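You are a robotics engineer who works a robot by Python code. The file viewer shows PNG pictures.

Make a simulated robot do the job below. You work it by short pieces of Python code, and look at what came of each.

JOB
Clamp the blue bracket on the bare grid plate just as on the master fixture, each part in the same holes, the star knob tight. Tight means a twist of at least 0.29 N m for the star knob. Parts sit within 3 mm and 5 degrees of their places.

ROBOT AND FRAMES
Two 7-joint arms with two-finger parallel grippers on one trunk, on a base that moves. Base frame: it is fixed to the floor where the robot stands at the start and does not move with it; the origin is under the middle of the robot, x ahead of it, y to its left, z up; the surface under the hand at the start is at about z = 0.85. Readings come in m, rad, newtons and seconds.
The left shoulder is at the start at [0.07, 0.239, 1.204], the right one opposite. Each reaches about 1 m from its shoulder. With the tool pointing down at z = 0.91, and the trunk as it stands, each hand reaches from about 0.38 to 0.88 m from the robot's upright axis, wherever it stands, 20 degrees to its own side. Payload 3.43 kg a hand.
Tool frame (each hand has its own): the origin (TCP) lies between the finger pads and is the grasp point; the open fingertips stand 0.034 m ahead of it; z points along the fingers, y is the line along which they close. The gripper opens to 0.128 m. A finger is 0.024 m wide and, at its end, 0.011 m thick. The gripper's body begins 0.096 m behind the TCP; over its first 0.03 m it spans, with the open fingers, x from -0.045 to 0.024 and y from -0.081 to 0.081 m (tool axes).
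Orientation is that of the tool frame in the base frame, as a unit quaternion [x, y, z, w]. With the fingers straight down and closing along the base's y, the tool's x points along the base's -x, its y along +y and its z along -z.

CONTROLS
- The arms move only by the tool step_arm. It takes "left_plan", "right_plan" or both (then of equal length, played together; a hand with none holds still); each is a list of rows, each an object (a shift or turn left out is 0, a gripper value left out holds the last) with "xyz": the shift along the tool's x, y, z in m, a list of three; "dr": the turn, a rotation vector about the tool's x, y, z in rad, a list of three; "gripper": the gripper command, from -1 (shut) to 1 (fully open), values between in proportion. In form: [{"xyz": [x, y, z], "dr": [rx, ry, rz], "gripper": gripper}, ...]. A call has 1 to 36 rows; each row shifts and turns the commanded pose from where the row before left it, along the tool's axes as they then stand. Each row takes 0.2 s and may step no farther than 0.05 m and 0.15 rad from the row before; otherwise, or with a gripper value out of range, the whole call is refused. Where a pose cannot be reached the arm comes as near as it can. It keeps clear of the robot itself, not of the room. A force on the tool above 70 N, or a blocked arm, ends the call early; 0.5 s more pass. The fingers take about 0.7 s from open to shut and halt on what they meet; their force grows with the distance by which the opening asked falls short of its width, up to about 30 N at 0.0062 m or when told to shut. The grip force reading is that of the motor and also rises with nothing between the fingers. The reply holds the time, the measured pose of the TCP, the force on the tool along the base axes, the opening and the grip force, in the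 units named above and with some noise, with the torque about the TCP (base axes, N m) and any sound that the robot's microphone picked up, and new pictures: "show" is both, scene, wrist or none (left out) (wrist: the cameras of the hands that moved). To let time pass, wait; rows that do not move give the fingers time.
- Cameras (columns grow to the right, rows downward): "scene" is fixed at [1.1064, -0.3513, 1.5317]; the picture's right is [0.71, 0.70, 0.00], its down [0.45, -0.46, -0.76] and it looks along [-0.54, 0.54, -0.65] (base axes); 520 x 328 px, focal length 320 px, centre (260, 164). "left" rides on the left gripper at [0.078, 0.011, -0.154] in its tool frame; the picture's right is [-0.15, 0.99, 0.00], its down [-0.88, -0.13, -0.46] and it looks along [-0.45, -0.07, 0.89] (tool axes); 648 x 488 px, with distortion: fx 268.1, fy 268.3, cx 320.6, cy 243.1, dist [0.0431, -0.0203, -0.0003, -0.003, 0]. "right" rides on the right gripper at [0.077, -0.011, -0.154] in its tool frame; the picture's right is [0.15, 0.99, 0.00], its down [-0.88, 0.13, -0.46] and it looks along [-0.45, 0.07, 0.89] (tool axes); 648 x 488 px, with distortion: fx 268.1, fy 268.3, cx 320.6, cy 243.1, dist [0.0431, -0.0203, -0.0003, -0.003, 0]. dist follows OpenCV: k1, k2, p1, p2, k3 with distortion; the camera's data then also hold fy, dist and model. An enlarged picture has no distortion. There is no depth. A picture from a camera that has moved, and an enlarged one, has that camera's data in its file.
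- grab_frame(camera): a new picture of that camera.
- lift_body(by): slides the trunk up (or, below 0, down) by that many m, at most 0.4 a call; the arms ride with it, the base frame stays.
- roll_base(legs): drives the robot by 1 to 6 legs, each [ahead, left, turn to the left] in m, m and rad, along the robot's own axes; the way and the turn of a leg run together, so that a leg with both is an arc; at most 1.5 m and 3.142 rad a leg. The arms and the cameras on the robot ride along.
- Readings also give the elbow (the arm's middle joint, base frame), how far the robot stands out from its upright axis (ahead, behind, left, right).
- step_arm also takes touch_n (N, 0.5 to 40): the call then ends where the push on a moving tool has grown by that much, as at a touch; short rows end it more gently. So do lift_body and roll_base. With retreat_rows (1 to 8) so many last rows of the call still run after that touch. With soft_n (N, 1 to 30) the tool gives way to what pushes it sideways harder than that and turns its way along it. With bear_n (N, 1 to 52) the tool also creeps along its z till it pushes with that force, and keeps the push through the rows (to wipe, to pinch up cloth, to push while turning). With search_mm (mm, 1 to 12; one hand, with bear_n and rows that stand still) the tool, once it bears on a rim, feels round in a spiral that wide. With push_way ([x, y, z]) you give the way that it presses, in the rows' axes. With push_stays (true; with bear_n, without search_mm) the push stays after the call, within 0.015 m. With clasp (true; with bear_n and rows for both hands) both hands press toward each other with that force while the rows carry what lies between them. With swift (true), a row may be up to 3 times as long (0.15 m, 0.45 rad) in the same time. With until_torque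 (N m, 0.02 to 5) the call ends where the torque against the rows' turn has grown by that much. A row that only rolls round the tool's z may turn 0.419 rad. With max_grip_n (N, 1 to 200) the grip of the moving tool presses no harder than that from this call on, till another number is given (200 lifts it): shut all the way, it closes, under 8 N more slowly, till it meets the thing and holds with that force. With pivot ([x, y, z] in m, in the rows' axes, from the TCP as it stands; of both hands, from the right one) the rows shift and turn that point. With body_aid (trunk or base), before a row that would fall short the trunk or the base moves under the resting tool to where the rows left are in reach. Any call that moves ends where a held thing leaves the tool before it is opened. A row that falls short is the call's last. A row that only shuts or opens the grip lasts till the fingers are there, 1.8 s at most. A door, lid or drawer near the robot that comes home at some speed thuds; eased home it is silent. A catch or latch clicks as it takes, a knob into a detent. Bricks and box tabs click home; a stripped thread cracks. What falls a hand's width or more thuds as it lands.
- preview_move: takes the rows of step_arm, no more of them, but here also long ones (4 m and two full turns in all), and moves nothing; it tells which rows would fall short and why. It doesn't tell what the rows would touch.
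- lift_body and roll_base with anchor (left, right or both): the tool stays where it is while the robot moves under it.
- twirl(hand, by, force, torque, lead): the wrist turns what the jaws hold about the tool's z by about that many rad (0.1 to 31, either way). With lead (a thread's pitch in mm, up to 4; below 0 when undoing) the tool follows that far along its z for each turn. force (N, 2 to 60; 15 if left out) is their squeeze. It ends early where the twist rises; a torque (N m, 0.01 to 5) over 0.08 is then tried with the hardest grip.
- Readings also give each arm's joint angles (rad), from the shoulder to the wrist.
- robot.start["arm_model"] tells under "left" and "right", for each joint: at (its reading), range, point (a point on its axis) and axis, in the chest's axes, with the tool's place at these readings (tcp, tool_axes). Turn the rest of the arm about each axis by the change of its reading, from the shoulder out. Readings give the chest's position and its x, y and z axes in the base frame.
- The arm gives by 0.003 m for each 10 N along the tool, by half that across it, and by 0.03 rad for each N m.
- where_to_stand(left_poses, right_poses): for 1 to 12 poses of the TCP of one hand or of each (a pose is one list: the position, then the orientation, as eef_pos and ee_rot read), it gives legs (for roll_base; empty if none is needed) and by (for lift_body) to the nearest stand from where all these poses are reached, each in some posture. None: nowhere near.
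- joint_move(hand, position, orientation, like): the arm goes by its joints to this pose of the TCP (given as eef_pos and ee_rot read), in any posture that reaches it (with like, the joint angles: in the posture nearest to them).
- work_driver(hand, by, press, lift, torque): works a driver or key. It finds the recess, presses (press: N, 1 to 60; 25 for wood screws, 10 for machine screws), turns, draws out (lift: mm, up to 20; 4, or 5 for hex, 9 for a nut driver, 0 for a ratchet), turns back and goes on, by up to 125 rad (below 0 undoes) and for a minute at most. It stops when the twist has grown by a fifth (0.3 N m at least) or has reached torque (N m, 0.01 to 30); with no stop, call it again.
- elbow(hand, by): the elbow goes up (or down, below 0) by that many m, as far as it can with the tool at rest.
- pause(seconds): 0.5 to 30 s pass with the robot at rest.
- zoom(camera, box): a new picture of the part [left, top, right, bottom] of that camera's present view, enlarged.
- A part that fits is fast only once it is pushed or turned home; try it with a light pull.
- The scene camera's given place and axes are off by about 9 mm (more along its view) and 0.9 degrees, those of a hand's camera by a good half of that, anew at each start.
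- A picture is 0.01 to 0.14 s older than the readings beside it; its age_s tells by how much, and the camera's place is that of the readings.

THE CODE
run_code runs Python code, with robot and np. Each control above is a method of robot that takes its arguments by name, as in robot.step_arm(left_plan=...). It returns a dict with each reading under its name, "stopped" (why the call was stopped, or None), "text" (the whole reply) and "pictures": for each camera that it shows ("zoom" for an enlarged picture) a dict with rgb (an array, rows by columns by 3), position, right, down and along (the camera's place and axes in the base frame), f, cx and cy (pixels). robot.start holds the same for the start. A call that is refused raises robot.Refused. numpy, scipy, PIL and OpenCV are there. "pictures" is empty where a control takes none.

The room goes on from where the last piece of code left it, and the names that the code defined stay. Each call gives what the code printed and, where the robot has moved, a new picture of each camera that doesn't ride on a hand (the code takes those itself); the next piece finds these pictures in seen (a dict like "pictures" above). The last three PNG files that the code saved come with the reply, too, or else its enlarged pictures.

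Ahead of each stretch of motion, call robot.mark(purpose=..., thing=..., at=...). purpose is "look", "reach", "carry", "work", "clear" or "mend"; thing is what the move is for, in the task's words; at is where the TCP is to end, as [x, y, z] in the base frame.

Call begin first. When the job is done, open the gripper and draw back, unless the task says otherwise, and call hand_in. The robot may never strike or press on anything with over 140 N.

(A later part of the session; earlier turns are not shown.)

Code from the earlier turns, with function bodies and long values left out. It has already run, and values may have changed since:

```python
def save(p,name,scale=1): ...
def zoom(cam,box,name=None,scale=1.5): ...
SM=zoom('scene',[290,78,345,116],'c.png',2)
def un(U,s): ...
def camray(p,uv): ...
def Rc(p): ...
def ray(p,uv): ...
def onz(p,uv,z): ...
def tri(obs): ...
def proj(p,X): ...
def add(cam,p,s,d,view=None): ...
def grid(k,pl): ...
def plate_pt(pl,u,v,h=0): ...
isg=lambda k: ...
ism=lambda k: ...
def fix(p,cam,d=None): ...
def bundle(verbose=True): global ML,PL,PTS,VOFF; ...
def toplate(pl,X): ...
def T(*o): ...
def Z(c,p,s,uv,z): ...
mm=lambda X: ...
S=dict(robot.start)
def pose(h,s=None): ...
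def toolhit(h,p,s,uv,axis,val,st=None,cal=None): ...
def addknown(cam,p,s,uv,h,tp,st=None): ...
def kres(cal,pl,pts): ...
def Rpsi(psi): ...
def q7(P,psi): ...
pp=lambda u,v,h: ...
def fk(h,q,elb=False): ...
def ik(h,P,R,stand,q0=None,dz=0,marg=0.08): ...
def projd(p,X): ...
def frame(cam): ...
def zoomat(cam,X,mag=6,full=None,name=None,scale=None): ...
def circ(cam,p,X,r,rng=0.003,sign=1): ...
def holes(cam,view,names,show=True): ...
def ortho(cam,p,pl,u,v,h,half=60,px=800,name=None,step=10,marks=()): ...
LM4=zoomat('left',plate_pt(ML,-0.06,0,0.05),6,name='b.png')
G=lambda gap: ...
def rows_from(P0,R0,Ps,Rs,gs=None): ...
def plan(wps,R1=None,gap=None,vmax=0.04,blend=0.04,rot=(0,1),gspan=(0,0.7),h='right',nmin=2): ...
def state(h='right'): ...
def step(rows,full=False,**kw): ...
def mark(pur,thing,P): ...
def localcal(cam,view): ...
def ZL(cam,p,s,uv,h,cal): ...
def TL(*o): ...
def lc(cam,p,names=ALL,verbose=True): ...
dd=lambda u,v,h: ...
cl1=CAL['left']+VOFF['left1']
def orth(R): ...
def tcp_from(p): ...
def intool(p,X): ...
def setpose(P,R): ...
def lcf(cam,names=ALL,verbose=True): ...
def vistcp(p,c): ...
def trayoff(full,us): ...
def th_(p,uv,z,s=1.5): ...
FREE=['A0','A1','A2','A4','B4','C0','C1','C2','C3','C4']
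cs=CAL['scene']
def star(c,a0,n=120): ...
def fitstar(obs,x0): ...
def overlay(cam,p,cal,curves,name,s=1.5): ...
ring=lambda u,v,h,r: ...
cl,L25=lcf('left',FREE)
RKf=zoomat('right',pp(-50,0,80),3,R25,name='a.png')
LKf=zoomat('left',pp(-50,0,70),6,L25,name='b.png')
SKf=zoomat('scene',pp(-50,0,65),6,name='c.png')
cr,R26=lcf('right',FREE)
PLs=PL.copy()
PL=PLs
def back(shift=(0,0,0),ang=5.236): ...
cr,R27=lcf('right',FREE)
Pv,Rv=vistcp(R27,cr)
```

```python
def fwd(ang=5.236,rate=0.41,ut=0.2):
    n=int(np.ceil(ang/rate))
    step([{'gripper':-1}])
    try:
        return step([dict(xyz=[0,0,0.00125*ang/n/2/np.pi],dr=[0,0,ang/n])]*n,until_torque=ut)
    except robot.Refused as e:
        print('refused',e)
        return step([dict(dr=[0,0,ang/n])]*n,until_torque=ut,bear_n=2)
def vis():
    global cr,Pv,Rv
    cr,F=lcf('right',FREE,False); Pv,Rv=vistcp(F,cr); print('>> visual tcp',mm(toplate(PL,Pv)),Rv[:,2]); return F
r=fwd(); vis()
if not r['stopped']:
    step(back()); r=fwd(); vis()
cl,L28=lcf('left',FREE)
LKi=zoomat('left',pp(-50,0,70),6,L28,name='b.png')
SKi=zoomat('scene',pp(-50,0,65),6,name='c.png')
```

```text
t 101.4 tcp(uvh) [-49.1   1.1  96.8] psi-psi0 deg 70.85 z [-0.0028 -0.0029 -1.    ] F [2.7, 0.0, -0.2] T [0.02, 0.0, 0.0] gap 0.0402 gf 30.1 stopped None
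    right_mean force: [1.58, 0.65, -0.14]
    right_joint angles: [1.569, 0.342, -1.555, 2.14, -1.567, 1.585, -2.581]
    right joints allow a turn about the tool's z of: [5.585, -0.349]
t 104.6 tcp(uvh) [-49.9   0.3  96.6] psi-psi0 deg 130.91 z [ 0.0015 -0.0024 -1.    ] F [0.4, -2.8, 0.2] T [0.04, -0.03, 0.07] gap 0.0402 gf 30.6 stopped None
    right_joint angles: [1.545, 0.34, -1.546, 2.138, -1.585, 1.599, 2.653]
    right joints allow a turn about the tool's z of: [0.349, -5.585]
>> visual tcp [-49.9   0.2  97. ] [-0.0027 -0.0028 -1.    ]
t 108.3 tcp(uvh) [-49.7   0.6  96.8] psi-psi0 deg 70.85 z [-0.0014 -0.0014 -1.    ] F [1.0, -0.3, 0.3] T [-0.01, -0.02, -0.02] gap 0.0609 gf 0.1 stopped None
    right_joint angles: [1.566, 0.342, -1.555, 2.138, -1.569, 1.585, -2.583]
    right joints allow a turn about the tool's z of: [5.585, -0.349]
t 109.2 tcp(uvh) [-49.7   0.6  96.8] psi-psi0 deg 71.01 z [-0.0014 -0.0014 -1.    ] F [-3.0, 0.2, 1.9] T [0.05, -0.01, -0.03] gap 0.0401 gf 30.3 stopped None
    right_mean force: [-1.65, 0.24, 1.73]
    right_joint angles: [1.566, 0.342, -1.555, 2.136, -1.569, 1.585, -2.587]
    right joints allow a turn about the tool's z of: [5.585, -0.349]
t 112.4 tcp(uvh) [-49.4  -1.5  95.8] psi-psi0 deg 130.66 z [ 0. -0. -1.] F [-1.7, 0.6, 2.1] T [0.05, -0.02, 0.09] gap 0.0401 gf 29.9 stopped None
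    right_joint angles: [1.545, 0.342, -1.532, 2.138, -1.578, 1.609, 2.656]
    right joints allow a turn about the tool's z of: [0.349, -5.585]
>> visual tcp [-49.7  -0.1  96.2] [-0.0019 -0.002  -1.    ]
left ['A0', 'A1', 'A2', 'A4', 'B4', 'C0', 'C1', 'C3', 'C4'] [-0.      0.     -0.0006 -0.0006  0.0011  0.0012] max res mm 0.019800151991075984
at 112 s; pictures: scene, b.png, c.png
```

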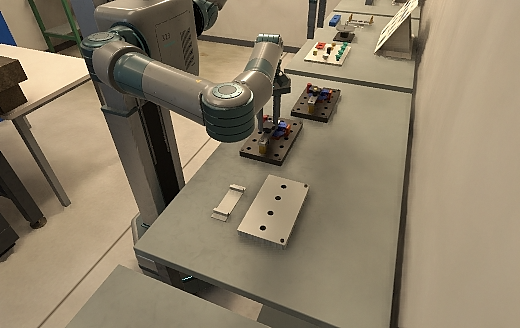

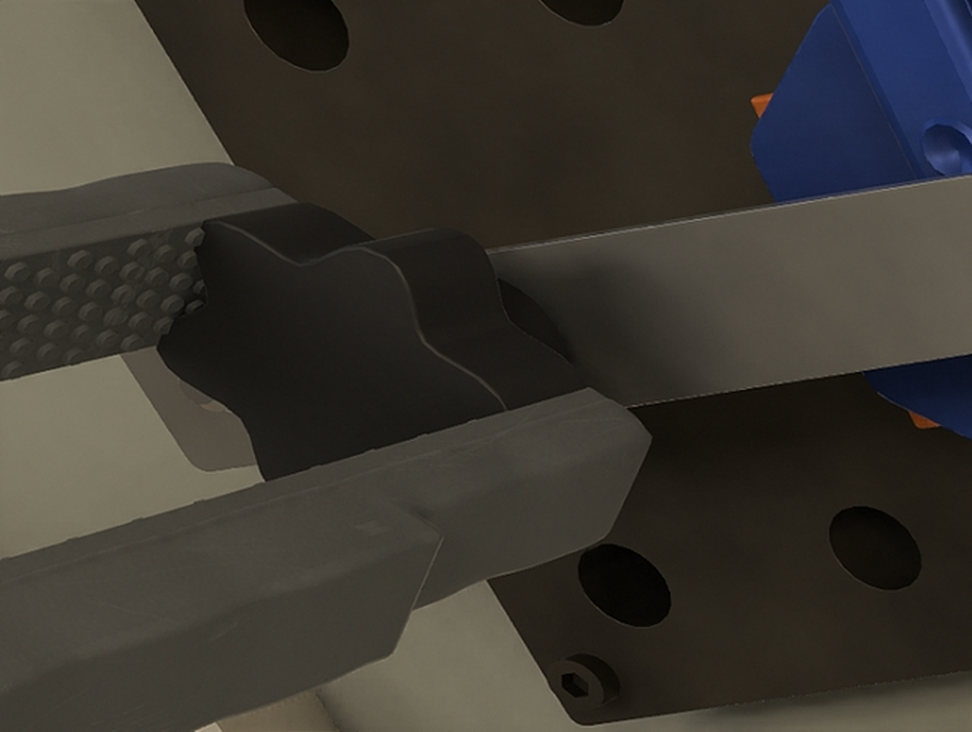

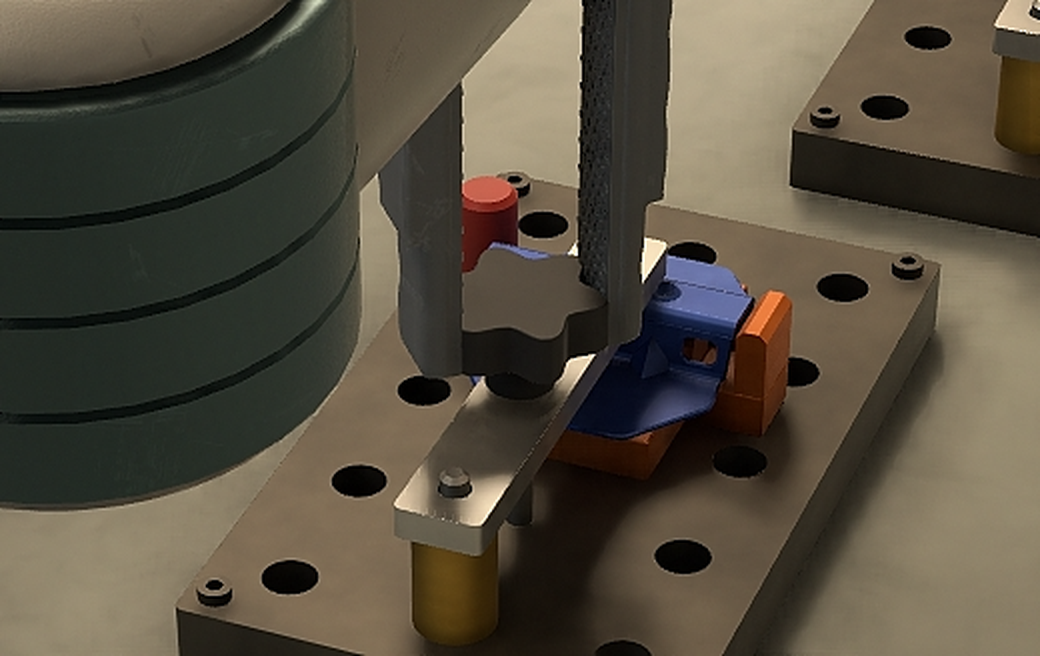

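```python
print(TL(('left',LKi,1.5,(242,419),cl),('scene',SKi,2,(506,326),cs)))
step(back()); r=fwd(ut=0.15); vis()
if not r['stopped']:
    step(back()); r=fwd(rate=0.3,ut=0.15); vis()
cl,L28=lcf('left',FREE)
LKi=zoomat('left',pp(-50,0,70),6,L28,name='b.png')
SKi=zoomat('scene',pp(-50,0,65),6,name='c.png')
```

```text
(array([-67.1,   3. ,  76.9]), [0.6, 0.6])
t 116.1 tcp(uvh) [-50.5   0.5  94.9] psi-psi0 deg 70.85 z [-0.0013 -0.0043 -1.    ] F [0.1, -0.2, 0.1] T [-0.01, 0.0, 0.0] gap 0.0603 gf 0.1 stopped None
    right_joint angles: [1.559, 0.342, -1.559, 2.136, -1.576, 1.587, -2.585]
    right joints allow a turn about the tool's z of: [5.585, -0.349]
t 117.0 tcp(uvh) [-50.5  -0.   94.9] psi-psi0 deg 71.10 z [ 0.0001 -0.0028 -1.    ] F [-2.0, 0.0, 0.8] T [0.05, -0.02, -0.05] gap 0.0404 gf 30.4 stopped None
    right_mean force: [-1.24, 0.32, 0.41]
    right_joint angles: [1.559, 0.344, -1.559, 2.14, -1.58, 1.585, -2.585]
    right joints allow a turn about the tool's z of: [5.585, -0.349]
t 120.2 tcp(uvh) [-50.   -0.7  93.9] psi-psi0 deg 130.91 z [ 0.0019 -0.0005 -1.    ] F [1.8, -0.2, 2.8] T [0.02, 0.01, 0.04] gap 0.0404 gf 30.9 stopped None
    right_joint angles: [1.532, 0.342, -1.536, 2.142, -1.595, 1.609, 2.656]
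    right joints allow a turn about the tool's z of: [0.349, -5.585]
>> visual tcp [-50.2   0.3  94.9] [ 0.0004  0.0003 -1.    ]
t 123.9 tcp(uvh) [-49.    0.9  92.4] psi-psi0 deg 70.69 z [ 0. -0. -1.] F [-0.4, -0.3, 0.2] T [0.0, 0.01, 0.01] gap 0.0603 gf 0.1 stopped None
    right_joint angles: [1.555, 0.342, -1.566, 2.138, -1.585, 1.58, -2.581]
    right joints allow a turn about the tool's z of: [5.585, -0.349]
t 124.8 tcp(uvh) [-49.1   0.8  92.5] psi-psi0 deg 70.69 z [ 0. -0. -1.] F [-0.2, -0.9, 0.8] T [0.08, 0.01, -0.03] gap 0.0402 gf 30.2 stopped None
    right_mean force: [0.14, -0.75, 0.21]
    right_joint angles: [1.555, 0.342, -1.566, 2.138, -1.585, 1.58, -2.581]
    right joints allow a turn about the tool's z of: [5.585, -0.349]
t 129.0 tcp(uvh) [-50.2   0.2  92.6] psi-psi0 deg 130.55 z [ 0.0015 -0.0024 -1.    ] F [-0.1, -1.5, 2.6] T [0.05, -0.02, 0.06] gap 0.0402 gf 30.3 stopped None
    right_joint angles: [1.531, 0.34, -1.531, 2.138, -1.592, 1.614, 2.662]
    right joints allow a turn about the tool's z of: [0.349, -5.585]
>> visual tcp [-50.    0.2  92.8] [-0.0001 -0.0024 -1.    ]
left ['A0', 'A1', 'A2', 'A4', 'B4', 'C0', 'C1', 'C3', 'C4'] [ 0.0001  0.0002 -0.0005 -0.0001  0.0008  0.0012] max res mm 0.034865451021026915
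at 129 s; pictures: scene, b.png, c.png
```

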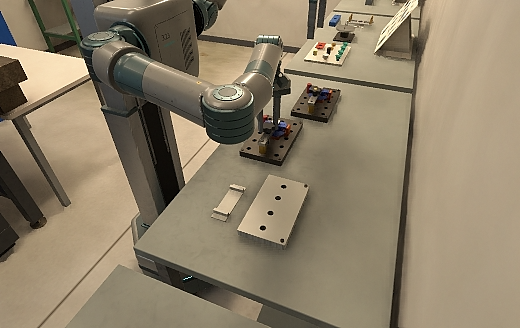

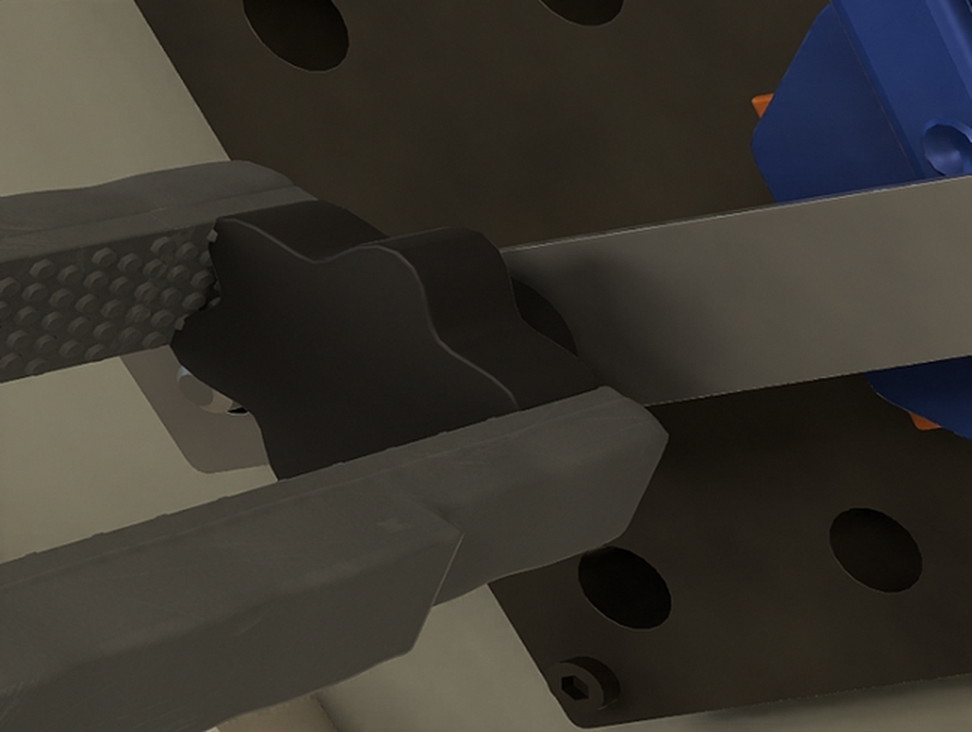

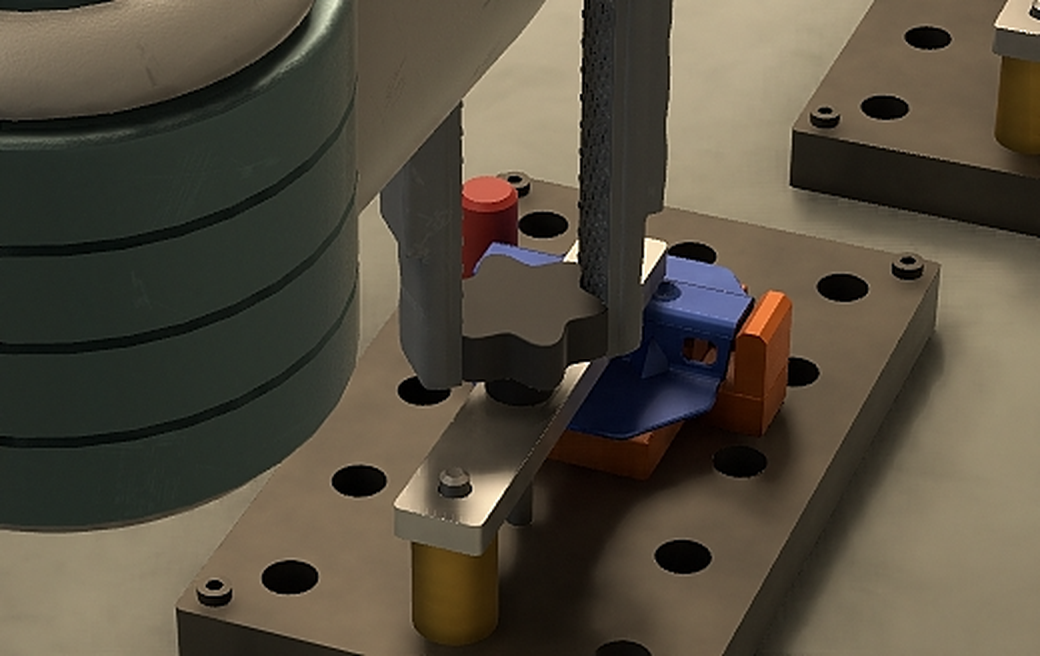

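```python
print(TL(('left',LKi,1.5,(256,417),cl),('scene',SKi,2,(506,333),cs)))
step(back()); r=fwd(rate=0.15,ut=0.15); F=vis()
RKj=zoomat('right',pp(-50,0,70),3,F,name='a.png')
SKj=zoomat('scene',pp(-50,0,65),6,name='c.png')
```

```text
(array([-67.2,   3.1,  74.7]), [0.6, 0.6])
t 132.7 tcp(uvh) [-50.3   0.7  92.4] psi-psi0 deg 70.85 z [-0.0028 -0.0029 -1.    ] F [0.2, -0.2, 0.1] T [0.01, 0.02, -0.03] gap 0.0606 gf 0.2 stopped None
    right_joint angles: [1.562, 0.344, -1.569, 2.136, -1.578, 1.573, -2.585]
    right joints allow a turn about the tool's z of: [5.585, -0.349]
t 133.6 tcp(uvh) [-50.1   0.4  92.3] psi-psi0 deg 70.93 z [-0.0014 -0.0014 -1.    ] F [-0.6, -2.5, 0.6] T [0.02, -0.05, 0.0] gap 0.0403 gf 30.4 stopped None
    right_mean force: [-0.17, -1.24, -0.22]
    right_joint angles: [1.562, 0.342, -1.571, 2.138, -1.58, 1.573, -2.583]
    right joints allow a turn about the tool's z of: [5.585, -0.349]
t 141.2 tcp(uvh) [-50.1   0.3  90.2] psi-psi0 deg 131.14 z [-0.0024 -0.0015 -1.    ] F [0.3, -1.9, 0.2] T [0.08, -0.04, 0.09] gap 0.0403 gf 29.9 stopped None
    right_joint angles: [1.538, 0.34, -1.538, 2.138, -1.588, 1.607, 2.651]
    right joints allow a turn about the tool's z of: [0.349, -5.585]
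>> visual tcp [-50.    0.2  91.4] [-0.0023 -0.0025 -1.    ]
at 141 s; pictures: scene, a.png, c.png
```

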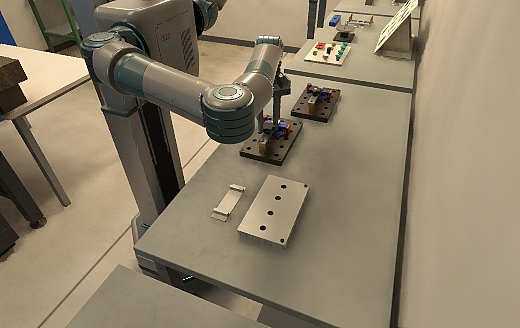

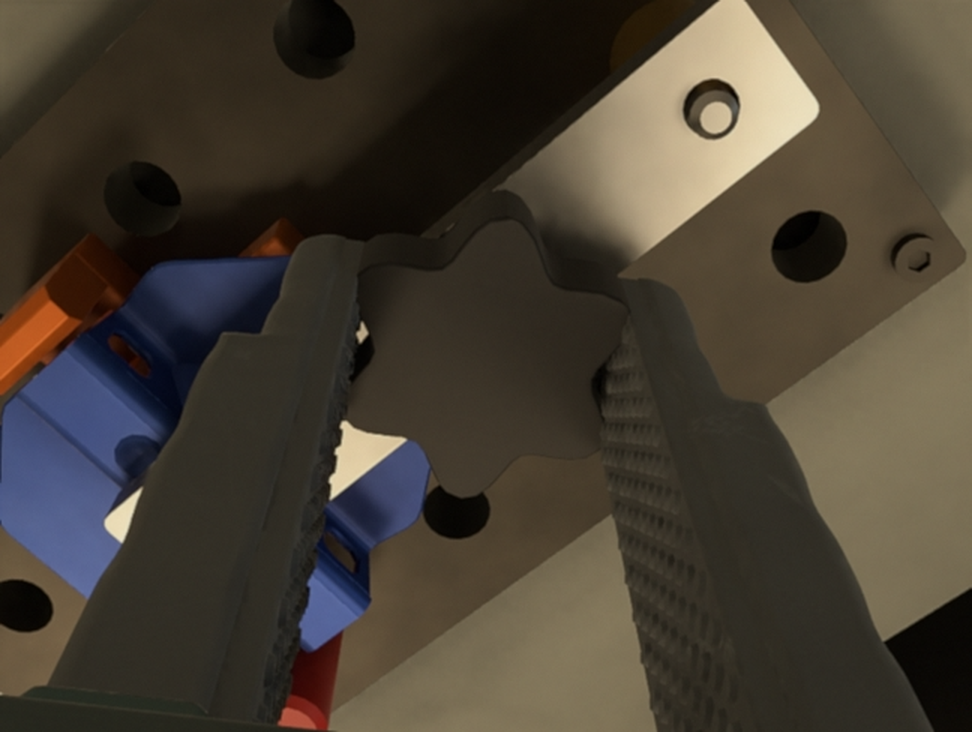

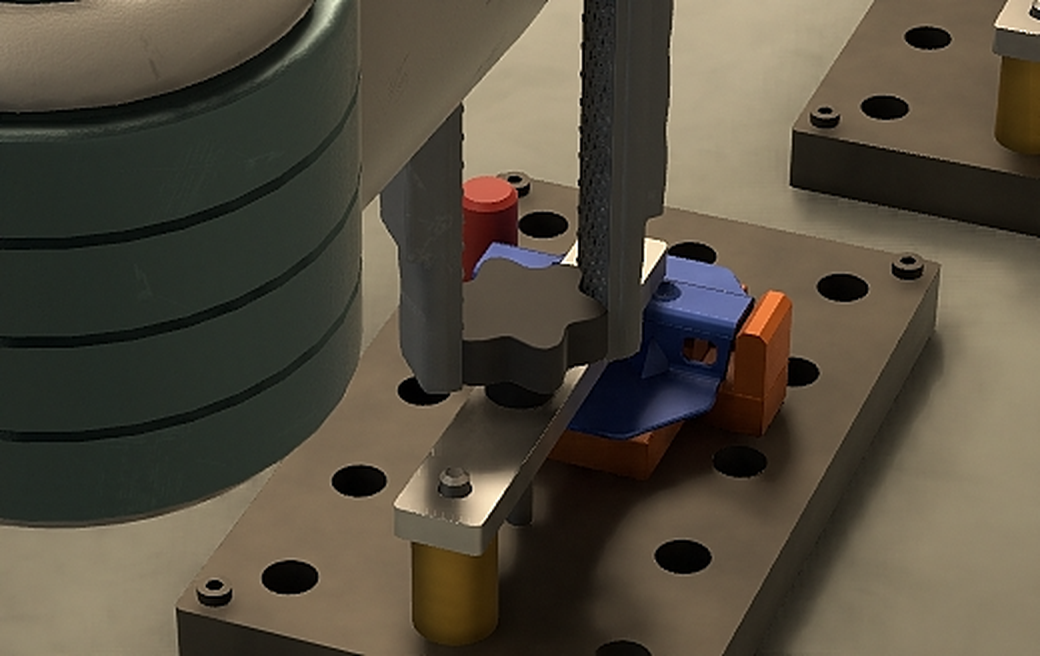

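```python
step(back(ang=np.pi)); r=fwd(ang=np.pi,rate=0.1,ut=0.18); F=vis()
RKj=zoomat('right',pp(-50,0,70),3,F,name='a.png')
SKj=zoomat('scene',pp(-50,0,65),6,name='c.png')
```

```text
t 143.8 tcp(uvh) [-48.1   1.9  92.6] psi-psi0 deg -49.09 z [ 0.0015 -0.0024 -1.    ] F [-0.1, 0.2, 0.3] T [-0.02, 0.02, -0.01] gap 0.0607 gf 0.1 stopped None
    right_joint angles: [1.553, 0.339, -1.552, 2.138, -1.583, 1.595, -0.485]
    right joints allow a turn about the tool's z of: [3.491, -2.443]
t 145.0 tcp(uvh) [-48.5   1.7  92.2] psi-psi0 deg -49.09 z [ 0.001  -0.0044 -1.    ] F [-0.3, -0.7, -0.3] T [0.02, -0.04, -0.02] gap 0.0407 gf 29.6 stopped None
    right_mean force: [-0.81, -0.2, 0.39]
    right_joint angles: [1.567, 0.339, -1.566, 2.138, -1.574, 1.58, -0.485]
    right joints allow a turn about the tool's z of: [3.491, -2.443]
t 147.2 tcp(uvh) [-48.4   1.8  92.2] psi-psi0 deg -70.42 z [ 0.0012 -0.0071 -1.    ] F [0.6, -2.6, -0.9] T [-0.1, 0.01, -0.11] gap 0.0407 gf 30.3 stopped stopped in row 5 (right hand): the torque grew by the amount asked; the commanded pose is now the measured one
    right_joint angles: [1.564, 0.339, -1.56, 2.136, -1.574, 1.587, -0.115]
    right joints allow a turn about the tool's z of: [3.142, -2.793]
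    stopped in row 5 (right hand): the torque grew by the amount asked; the commanded pose is now the measured one
>> visual tcp [-49.4  -0.1  92.7] [ 0.0017 -0.0064 -1.    ]
at 147 s; pictures: scene, a.png, c.png
```

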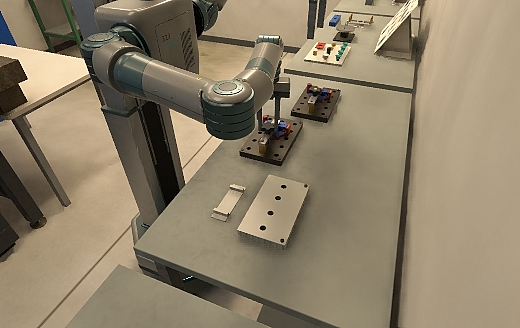

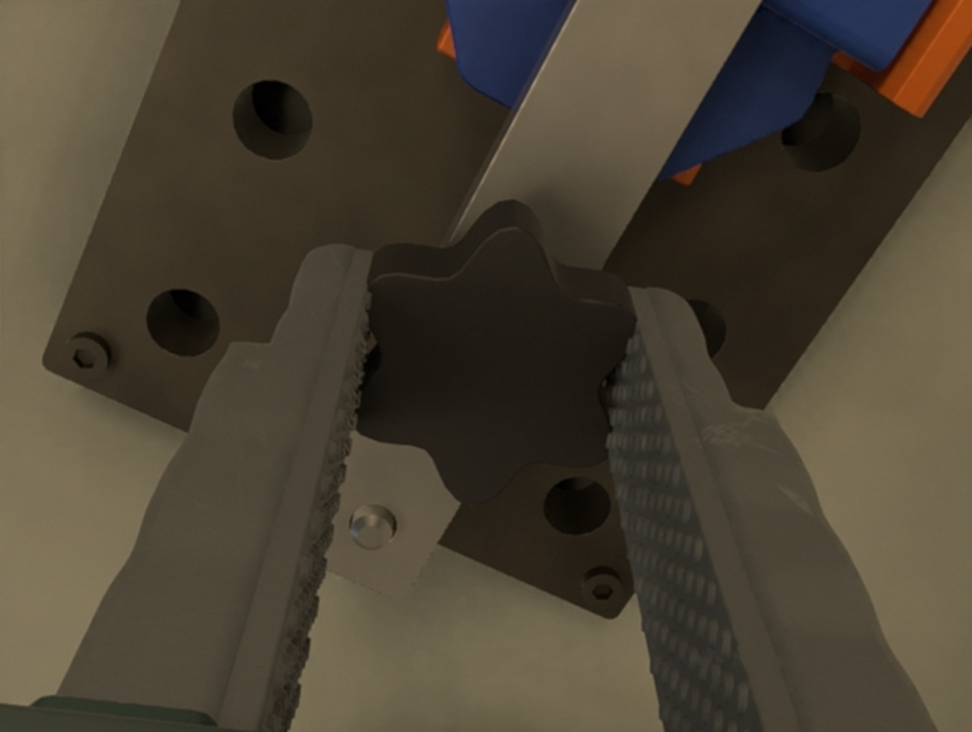

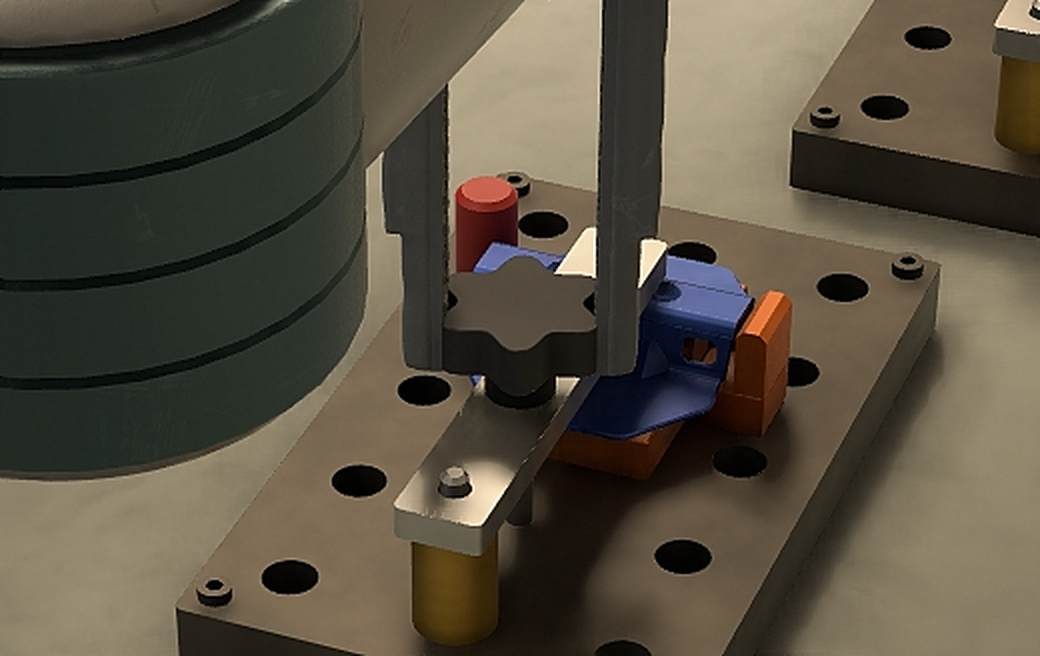

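```python
for i in range(8):
    r=step([dict(dr=[0,0,0.025])]*2+[{}],until_torque=0.65)
    if r['stopped'] or S['right_ft_torque'][2]>=0.40: break
F=vis()
RKk=zoomat('right',pp(-50,0,70),3,F,name='a.png')
SKk=zoomat('scene',pp(-50,0,65),6,name='c.png')
```

```text
t 148.0 tcp(uvh) [-48.5   1.9  92.1] psi-psi0 deg -72.21 z [ 0.0011 -0.0071 -1.    ] F [-2.3, 0.6, -0.1] T [-0.23, -0.22, 0.21] gap 0.0407 gf 30.2 stopped None
    right_joint angles: [1.562, 0.34, -1.56, 2.136, -1.574, 1.587, -0.082]
    right joints allow a turn about the tool's z of: [2.967, -2.793]
t 148.8 tcp(uvh) [-48.5   1.9  92.1] psi-psi0 deg -74.98 z [ 0.     -0.0045 -1.    ] F [-1.0, 0.0, -0.1] T [0.03, 0.13, 0.21] gap 0.0407 gf 30.3 stopped None
    right_joint angles: [1.562, 0.34, -1.559, 2.136, -1.574, 1.587, -0.037]
    right joints allow a turn about the tool's z of: [2.967, -2.967]
t 149.6 tcp(uvh) [-48.5   1.9  92.1] psi-psi0 deg -77.85 z [-0.0009 -0.0018 -1.    ] F [1.4, 1.5, -0.5] T [0.14, 0.16, 0.17] gap 0.0407 gf 30.1 stopped None
    right_joint angles: [1.56, 0.342, -1.557, 2.138, -1.574, 1.587, 0.014]
    right joints allow a turn about the tool's z of: [2.967, -2.967]
t 150.3 tcp(uvh) [-48.5   2.   92.1] psi-psi0 deg -80.31 z [-0.002  -0.0035 -1.    ] F [0.5, 0.5, 2.7] T [-0.24, -0.24, 0.3] gap 0.0407 gf 30.3 stopped None
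    right_joint angles: [1.56, 0.34, -1.557, 2.136, -1.574, 1.587, 0.058]
    right joints allow a turn about the tool's z of: [2.967, -2.967]
t 151.3 tcp(uvh) [-48.5   1.9  92.1] psi-psi0 deg -83.75 z [ 0.0014 -0.0055 -1.    ] F [1.2, -1.3, -0.4] T [-0.05, -0.32, 0.29] gap 0.0407 gf 29.9 stopped None
    right_joint angles: [1.56, 0.339, -1.557, 2.136, -1.574, 1.588, 0.117]
    right joints allow a turn about the tool's z of: [2.793, -2.967]
t 152.1 tcp(uvh) [-48.4   1.9  92.1] psi-psi0 deg -86.33 z [ 0.0019 -0.0083 -1.    ] F [2.0, 0.3, -0.6] T [0.04, -0.33, 0.4] gap 0.0407 gf 29.7 stopped None
    right_joint angles: [1.56, 0.337, -1.559, 2.136, -1.574, 1.592, 0.164]
    right joints allow a turn about the tool's z of: [2.793, -3.142]
>> visual tcp [-49.4   0.   92.5] [ 0.0019 -0.0086 -1.    ]
at 152 s; pictures: scene, a.png, c.png
```

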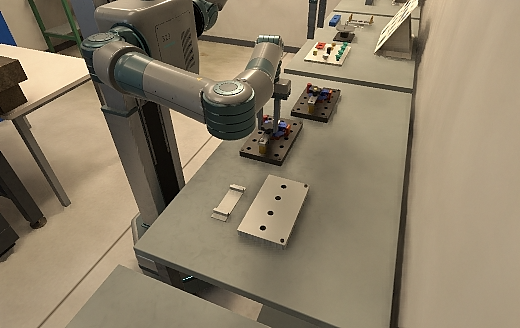

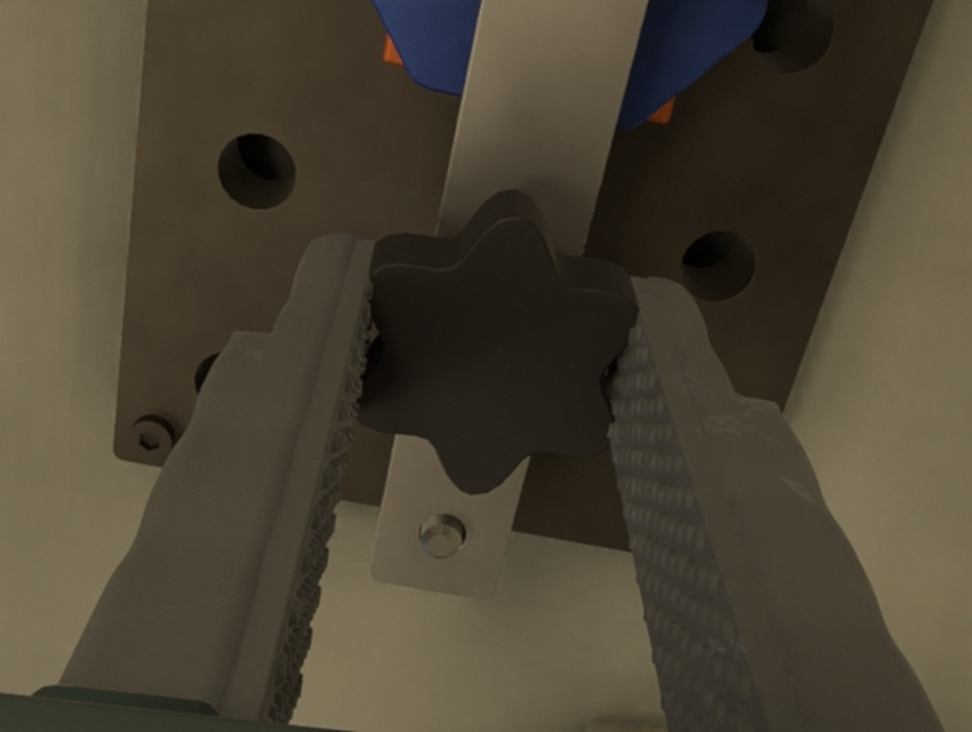

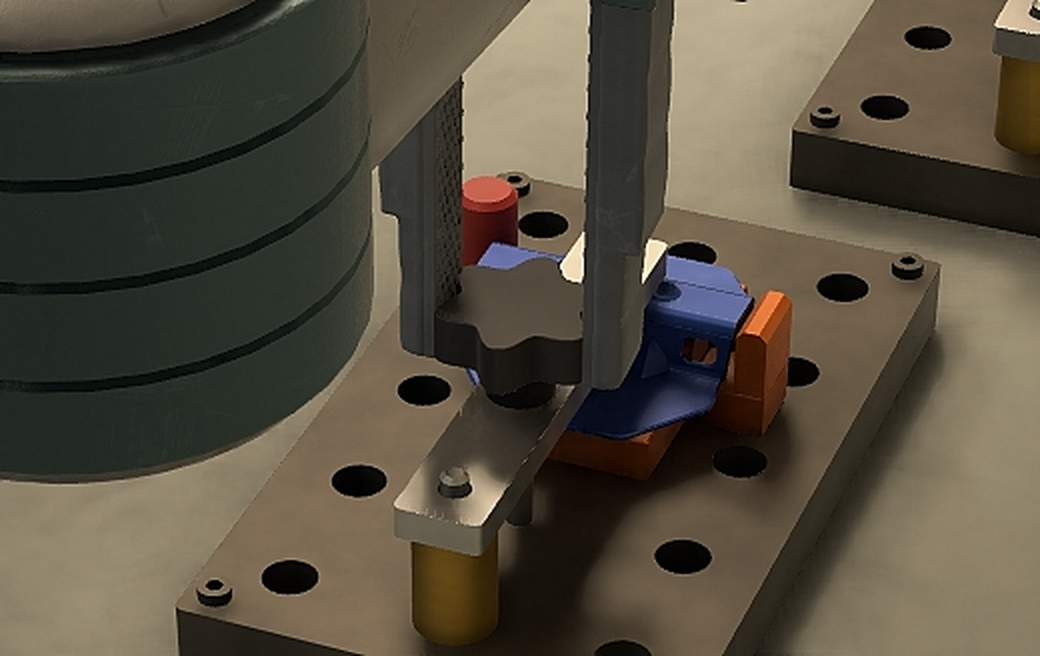

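```python
r=step([dict(dr=[0,0,0.025])]*6+[{},{}],until_torque=0.35,full=True)
F=vis()
RKk=zoomat('right',pp(-50,0,70),3,F,name='a.png')
```

```text
t 153.8 tcp(uvh) [-48.4   1.9  92.1] psi-psi0 deg -94.50 z [ 0.0001 -0.01   -1.    ] F [2.8, 0.7, -0.7] T [-0.23, -0.42, 0.47] gap 0.0407 gf 29.7 stopped None
clock: 153.8
left_eef_pos: [0.3995, 0.6567, 1.1692]
left_ee_rot: [-0.189, 0.982, -0.001, -0.001]
left_ft_force: [-1.4, 0.5, 0.7]
left_mean force: [-0.35, 0.15, 0.0]
left_ft_torque: [0.03, 0.01, -0.01]
left_finger_gap: 0.1281
left_finger_force: 0.1
left_joint angles: [-0.38, 2.302, 0.525, 1.997, 2.201, -1.333, 0.681]
left_elbow: [0.0688, 0.7277, 1.4688]
right_eef_pos: [0.5022, 0.2935, 0.9641]
right_ee_rot: [0.592, 0.806, -0.004, 0.003]
right_ft_force: [2.8, 0.7, -0.7]
right_mean force: [3.23, 0.69, 0.32]
right_ft_torque: [-0.23, -0.42, 0.47]
right_finger_gap: 0.0407
right_finger_force: 29.7
right_joint angles: [1.56, 0.337, -1.555, 2.136, -1.574, 1.593, 0.307]
right_elbow: [0.6631, -0.0039, 1.1983]
right joints allow a turn about the tool's z of: [2.618, -3.316]
trunk travel left (down, up): [-0.681, 0.259]
robot x, y, heading: [0.085, 0.143, 0.386]
stands out: [0.553, 0.299, 0.638, 0.412]
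chest position: [0.0875, 0.1436, 1.2002]
chest axes: [[0.9277, 0.3734, -0.004], [-0.3734, 0.9277, -0.0011], [0.0033, 0.0026, 1.0]]
>> visual tcp [-49.2   0.2  92.5] [ 0.0017 -0.0107 -0.9999]
at 154 s; pictures: scene, a.png
```

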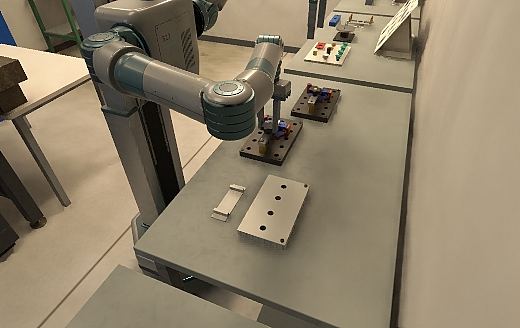

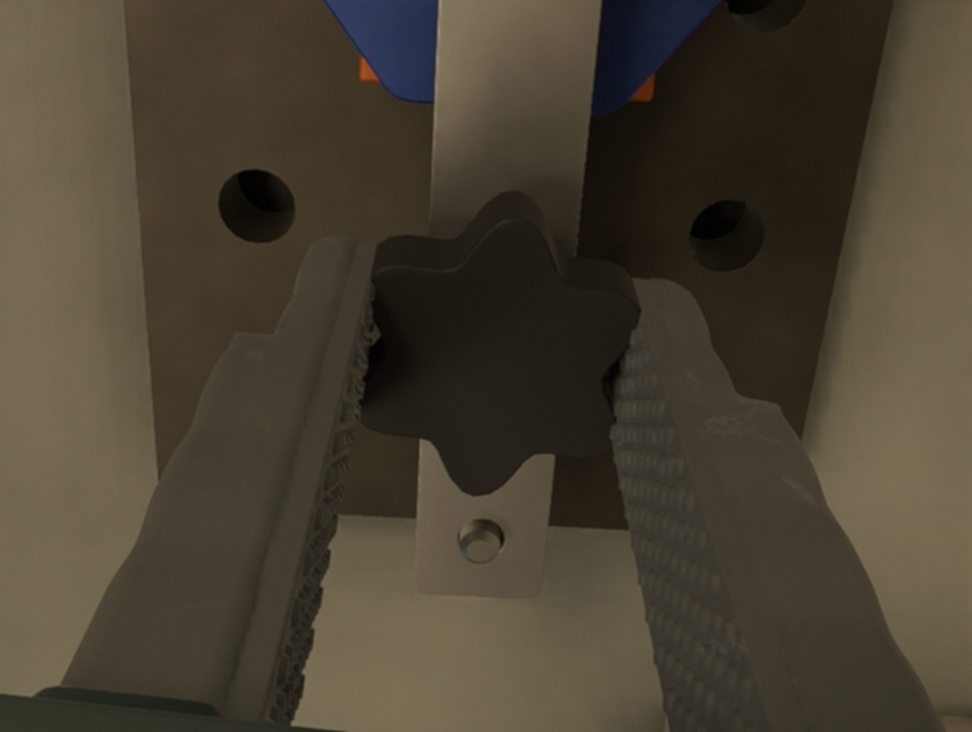

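```python
mark('clear','star knob',pp(-110,0,260))
step([{'gripper':G(0.07)}])
P,R=pose('right')
step(plan([P+[0,0,0.09],pp(-110,0,260)],R,gap=0.128,gspan=(0.3,1),blend=0.04))
cr,RE=lcf('right',FREE); cl,LE=lcf('left',FREE)
RZ=zoomat('right',pp(-15,0,30),2.2,RE,name='a.png')
LZ=zoomat('left',pp(-25,0,35),3,LE,name='b.png')
SZ=zoomat('scene',pp(-20,0,30),6,name='c.png')
```

```text
t 154.6 tcp(uvh) [-48.4   1.4  92.5] psi-psi0 deg -95.64 z [-0.0016 -0.0088 -1.    ] F [0.4, 0.1, -0.7] T [0.0, -0.02, 0.0] gap 0.0702 gf 0.2 stopped None
    right_mean force: [1.04, 0.23, -0.25]
    right_joint angles: [1.56, 0.337, -1.555, 2.136, -1.573, 1.593, 0.326]
    right joints allow a turn about the tool's z of: [2.618, -3.316]
t 156.5 tcp(uvh) [-111.5   -1.8  258.5] psi-psi0 deg -95.55 z [-0.0024 -0.0032 -1.    ] F [0.0, 0.5, -0.1] T [0.03, -0.03, -0.03] gap 0.1281 gf 0.0 stopped None
    right_joint angles: [1.806, 0.482, -1.337, 2.135, -1.21, 1.744, 0.236]
    right joints allow a turn about the tool's z of: [3.665, -3.316]
right ['A0', 'C3'] [-0.001   0.0008  0.0009 -0.0008 -0.001   0.0004] max res mm 0.0022785537252447835
left ['A0', 'A1', 'A2', 'A4', 'B4', 'C0', 'C1', 'C3', 'C4'] [ 0.0001  0.0002 -0.0004 -0.0002  0.0007  0.0011] max res mm 0.038436741144403826
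at 157 s; pictures: scene, a.png, b.png, c.png
```

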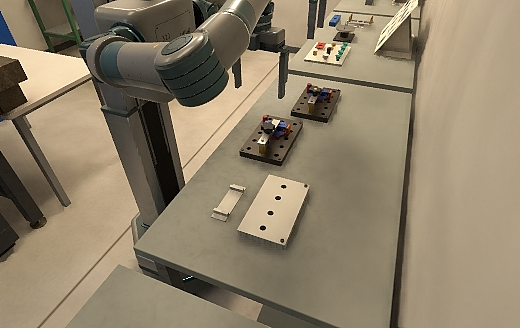

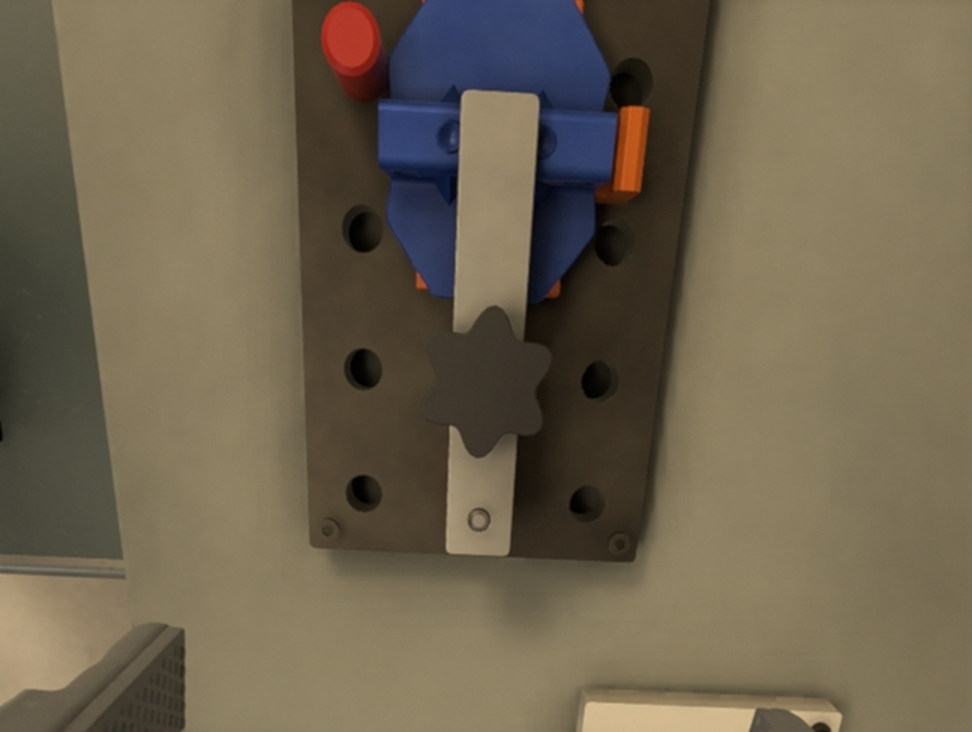

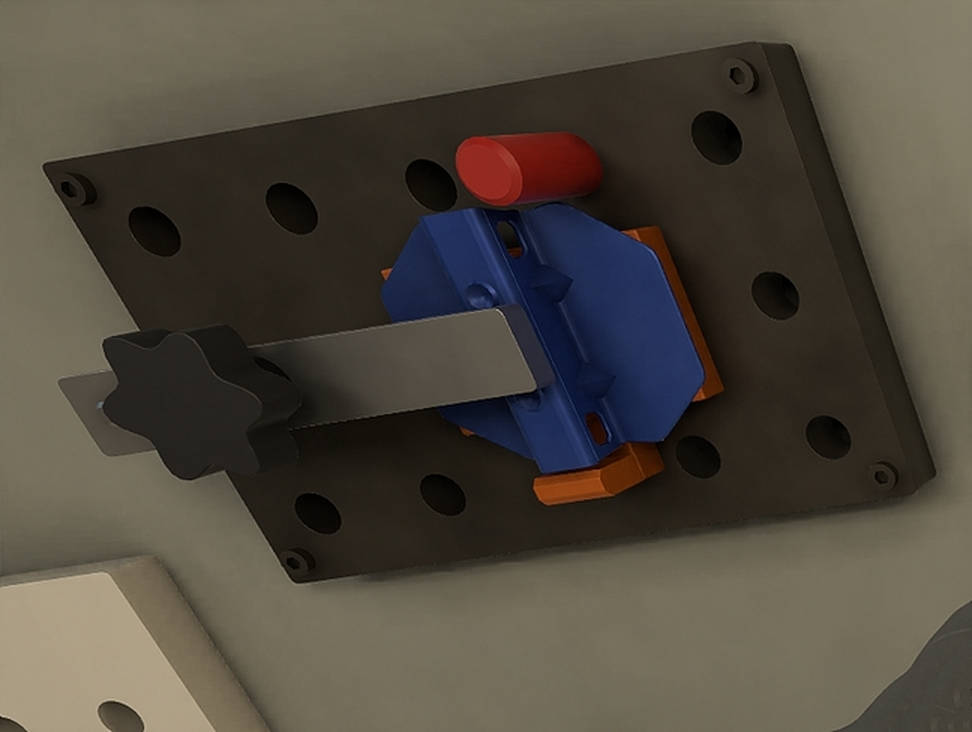

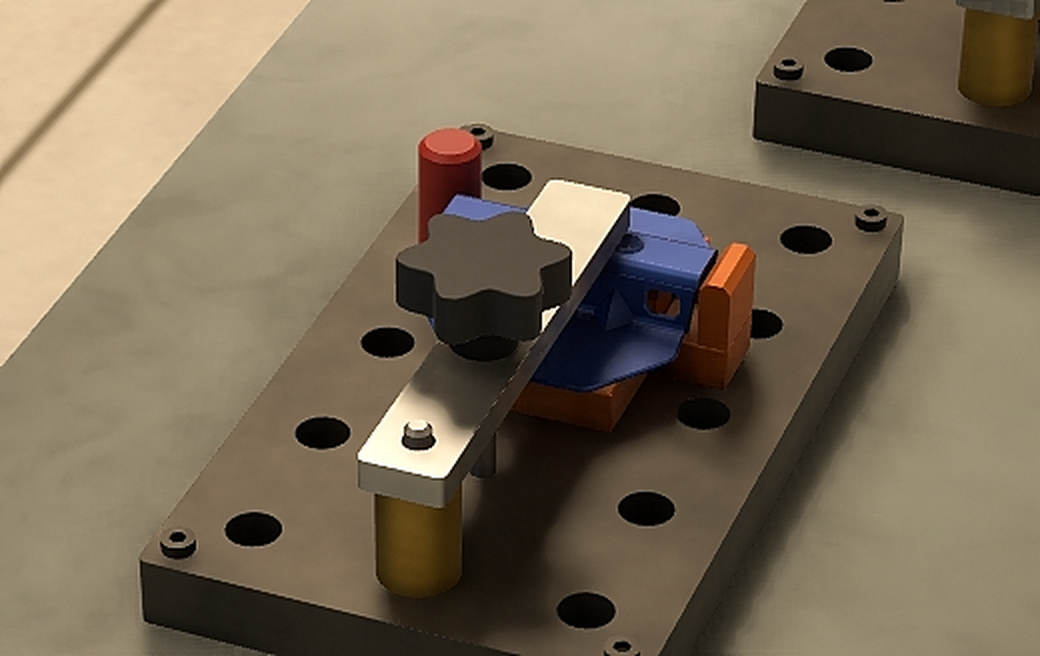

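```python
print('red',TL(('left',LZ,1.5,(482,169),cl),('scene',SZ,2,(450,142),cs),('right',RZ,1.5,(351,35),cr)),'master',mm(toplate(ML,PTS['mred'])))
print('post',TL(('scene',SZ,2,(418,427),cs),('right',RZ,1.5,(478.5,521),cr)),'master',mm(toplate(ML,PTS['myel'])))
print('dimple-',TL(('left',LZ,1.5,(481,296),cl),('right',RZ,1.5,(451,136),cr)),'master',mm(toplate(ML,PTS['md1'])))
print('dimple+',TL(('scene',SZ,2,(628,242),cs),('right',RZ,1.5,(544,143),cr)))
print('strap',[ZL('right',RZ,1.5,uv,45.6,cr) for uv in [(460,89),(540,93),(509,557),(446,554)]])
print('nest',TL(('left',LZ,1.5,(708,400),cl),('scene',SZ,2,(711,238),cs)),TL(('right',RZ,1.5,(559,298),cr),('scene',SZ,2,(612,393),cs)))
x2=fitstar([('left',LZ,1.5,cl,[(152,348),(210,375),(241,436),(222,471),(157,445),(117,381)]),('scene',SZ,2,cs,[(484,289),(541,272),(535,235),(484,221),(429,238),(430,272)])],[-50,0,73.7,0.07])
```

```text
red (array([ 49.7, -49.6,  41.9]), [0.8, 0.4, 0.7]) master [ 50.2 -50.2  41.6]
post (array([-100.6,    0.6,   49.3]), [0.1, 0.1]) master [-100.7   -0.7   49.3]
dimple- (array([ 25.8, -15.7,  35.3]), [0.1, 0.1]) master [ 24.9 -16.2  35.8]
dimple+ (array([25.2, 16.7, 36.2]), [0.1, 0.1])
strap [array([ 37. , -12.9,  45.6]), array([37.2, 13.6, 45.6]), array([-115.1,   13.9,   45.6]), array([-115. ,  -12. ,   45.6])]
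nest (array([70.2, 28.6, 13.2]), [0.4, 0.4]) (array([-20.6,  28.5,  15.1]), [0.1, 0.1])
[-50.5206   0.3656  73.9655   0.0793] [ 0.5 -0.4 -0.5  0.7 -1.5 -0.2 -0.5  0.2 -0.1 -0.5  0.1 -0.1]
at 157 s; pictures: none, as the robot has not moved
```

Request:
hand_in()

```text
Handed in.
```

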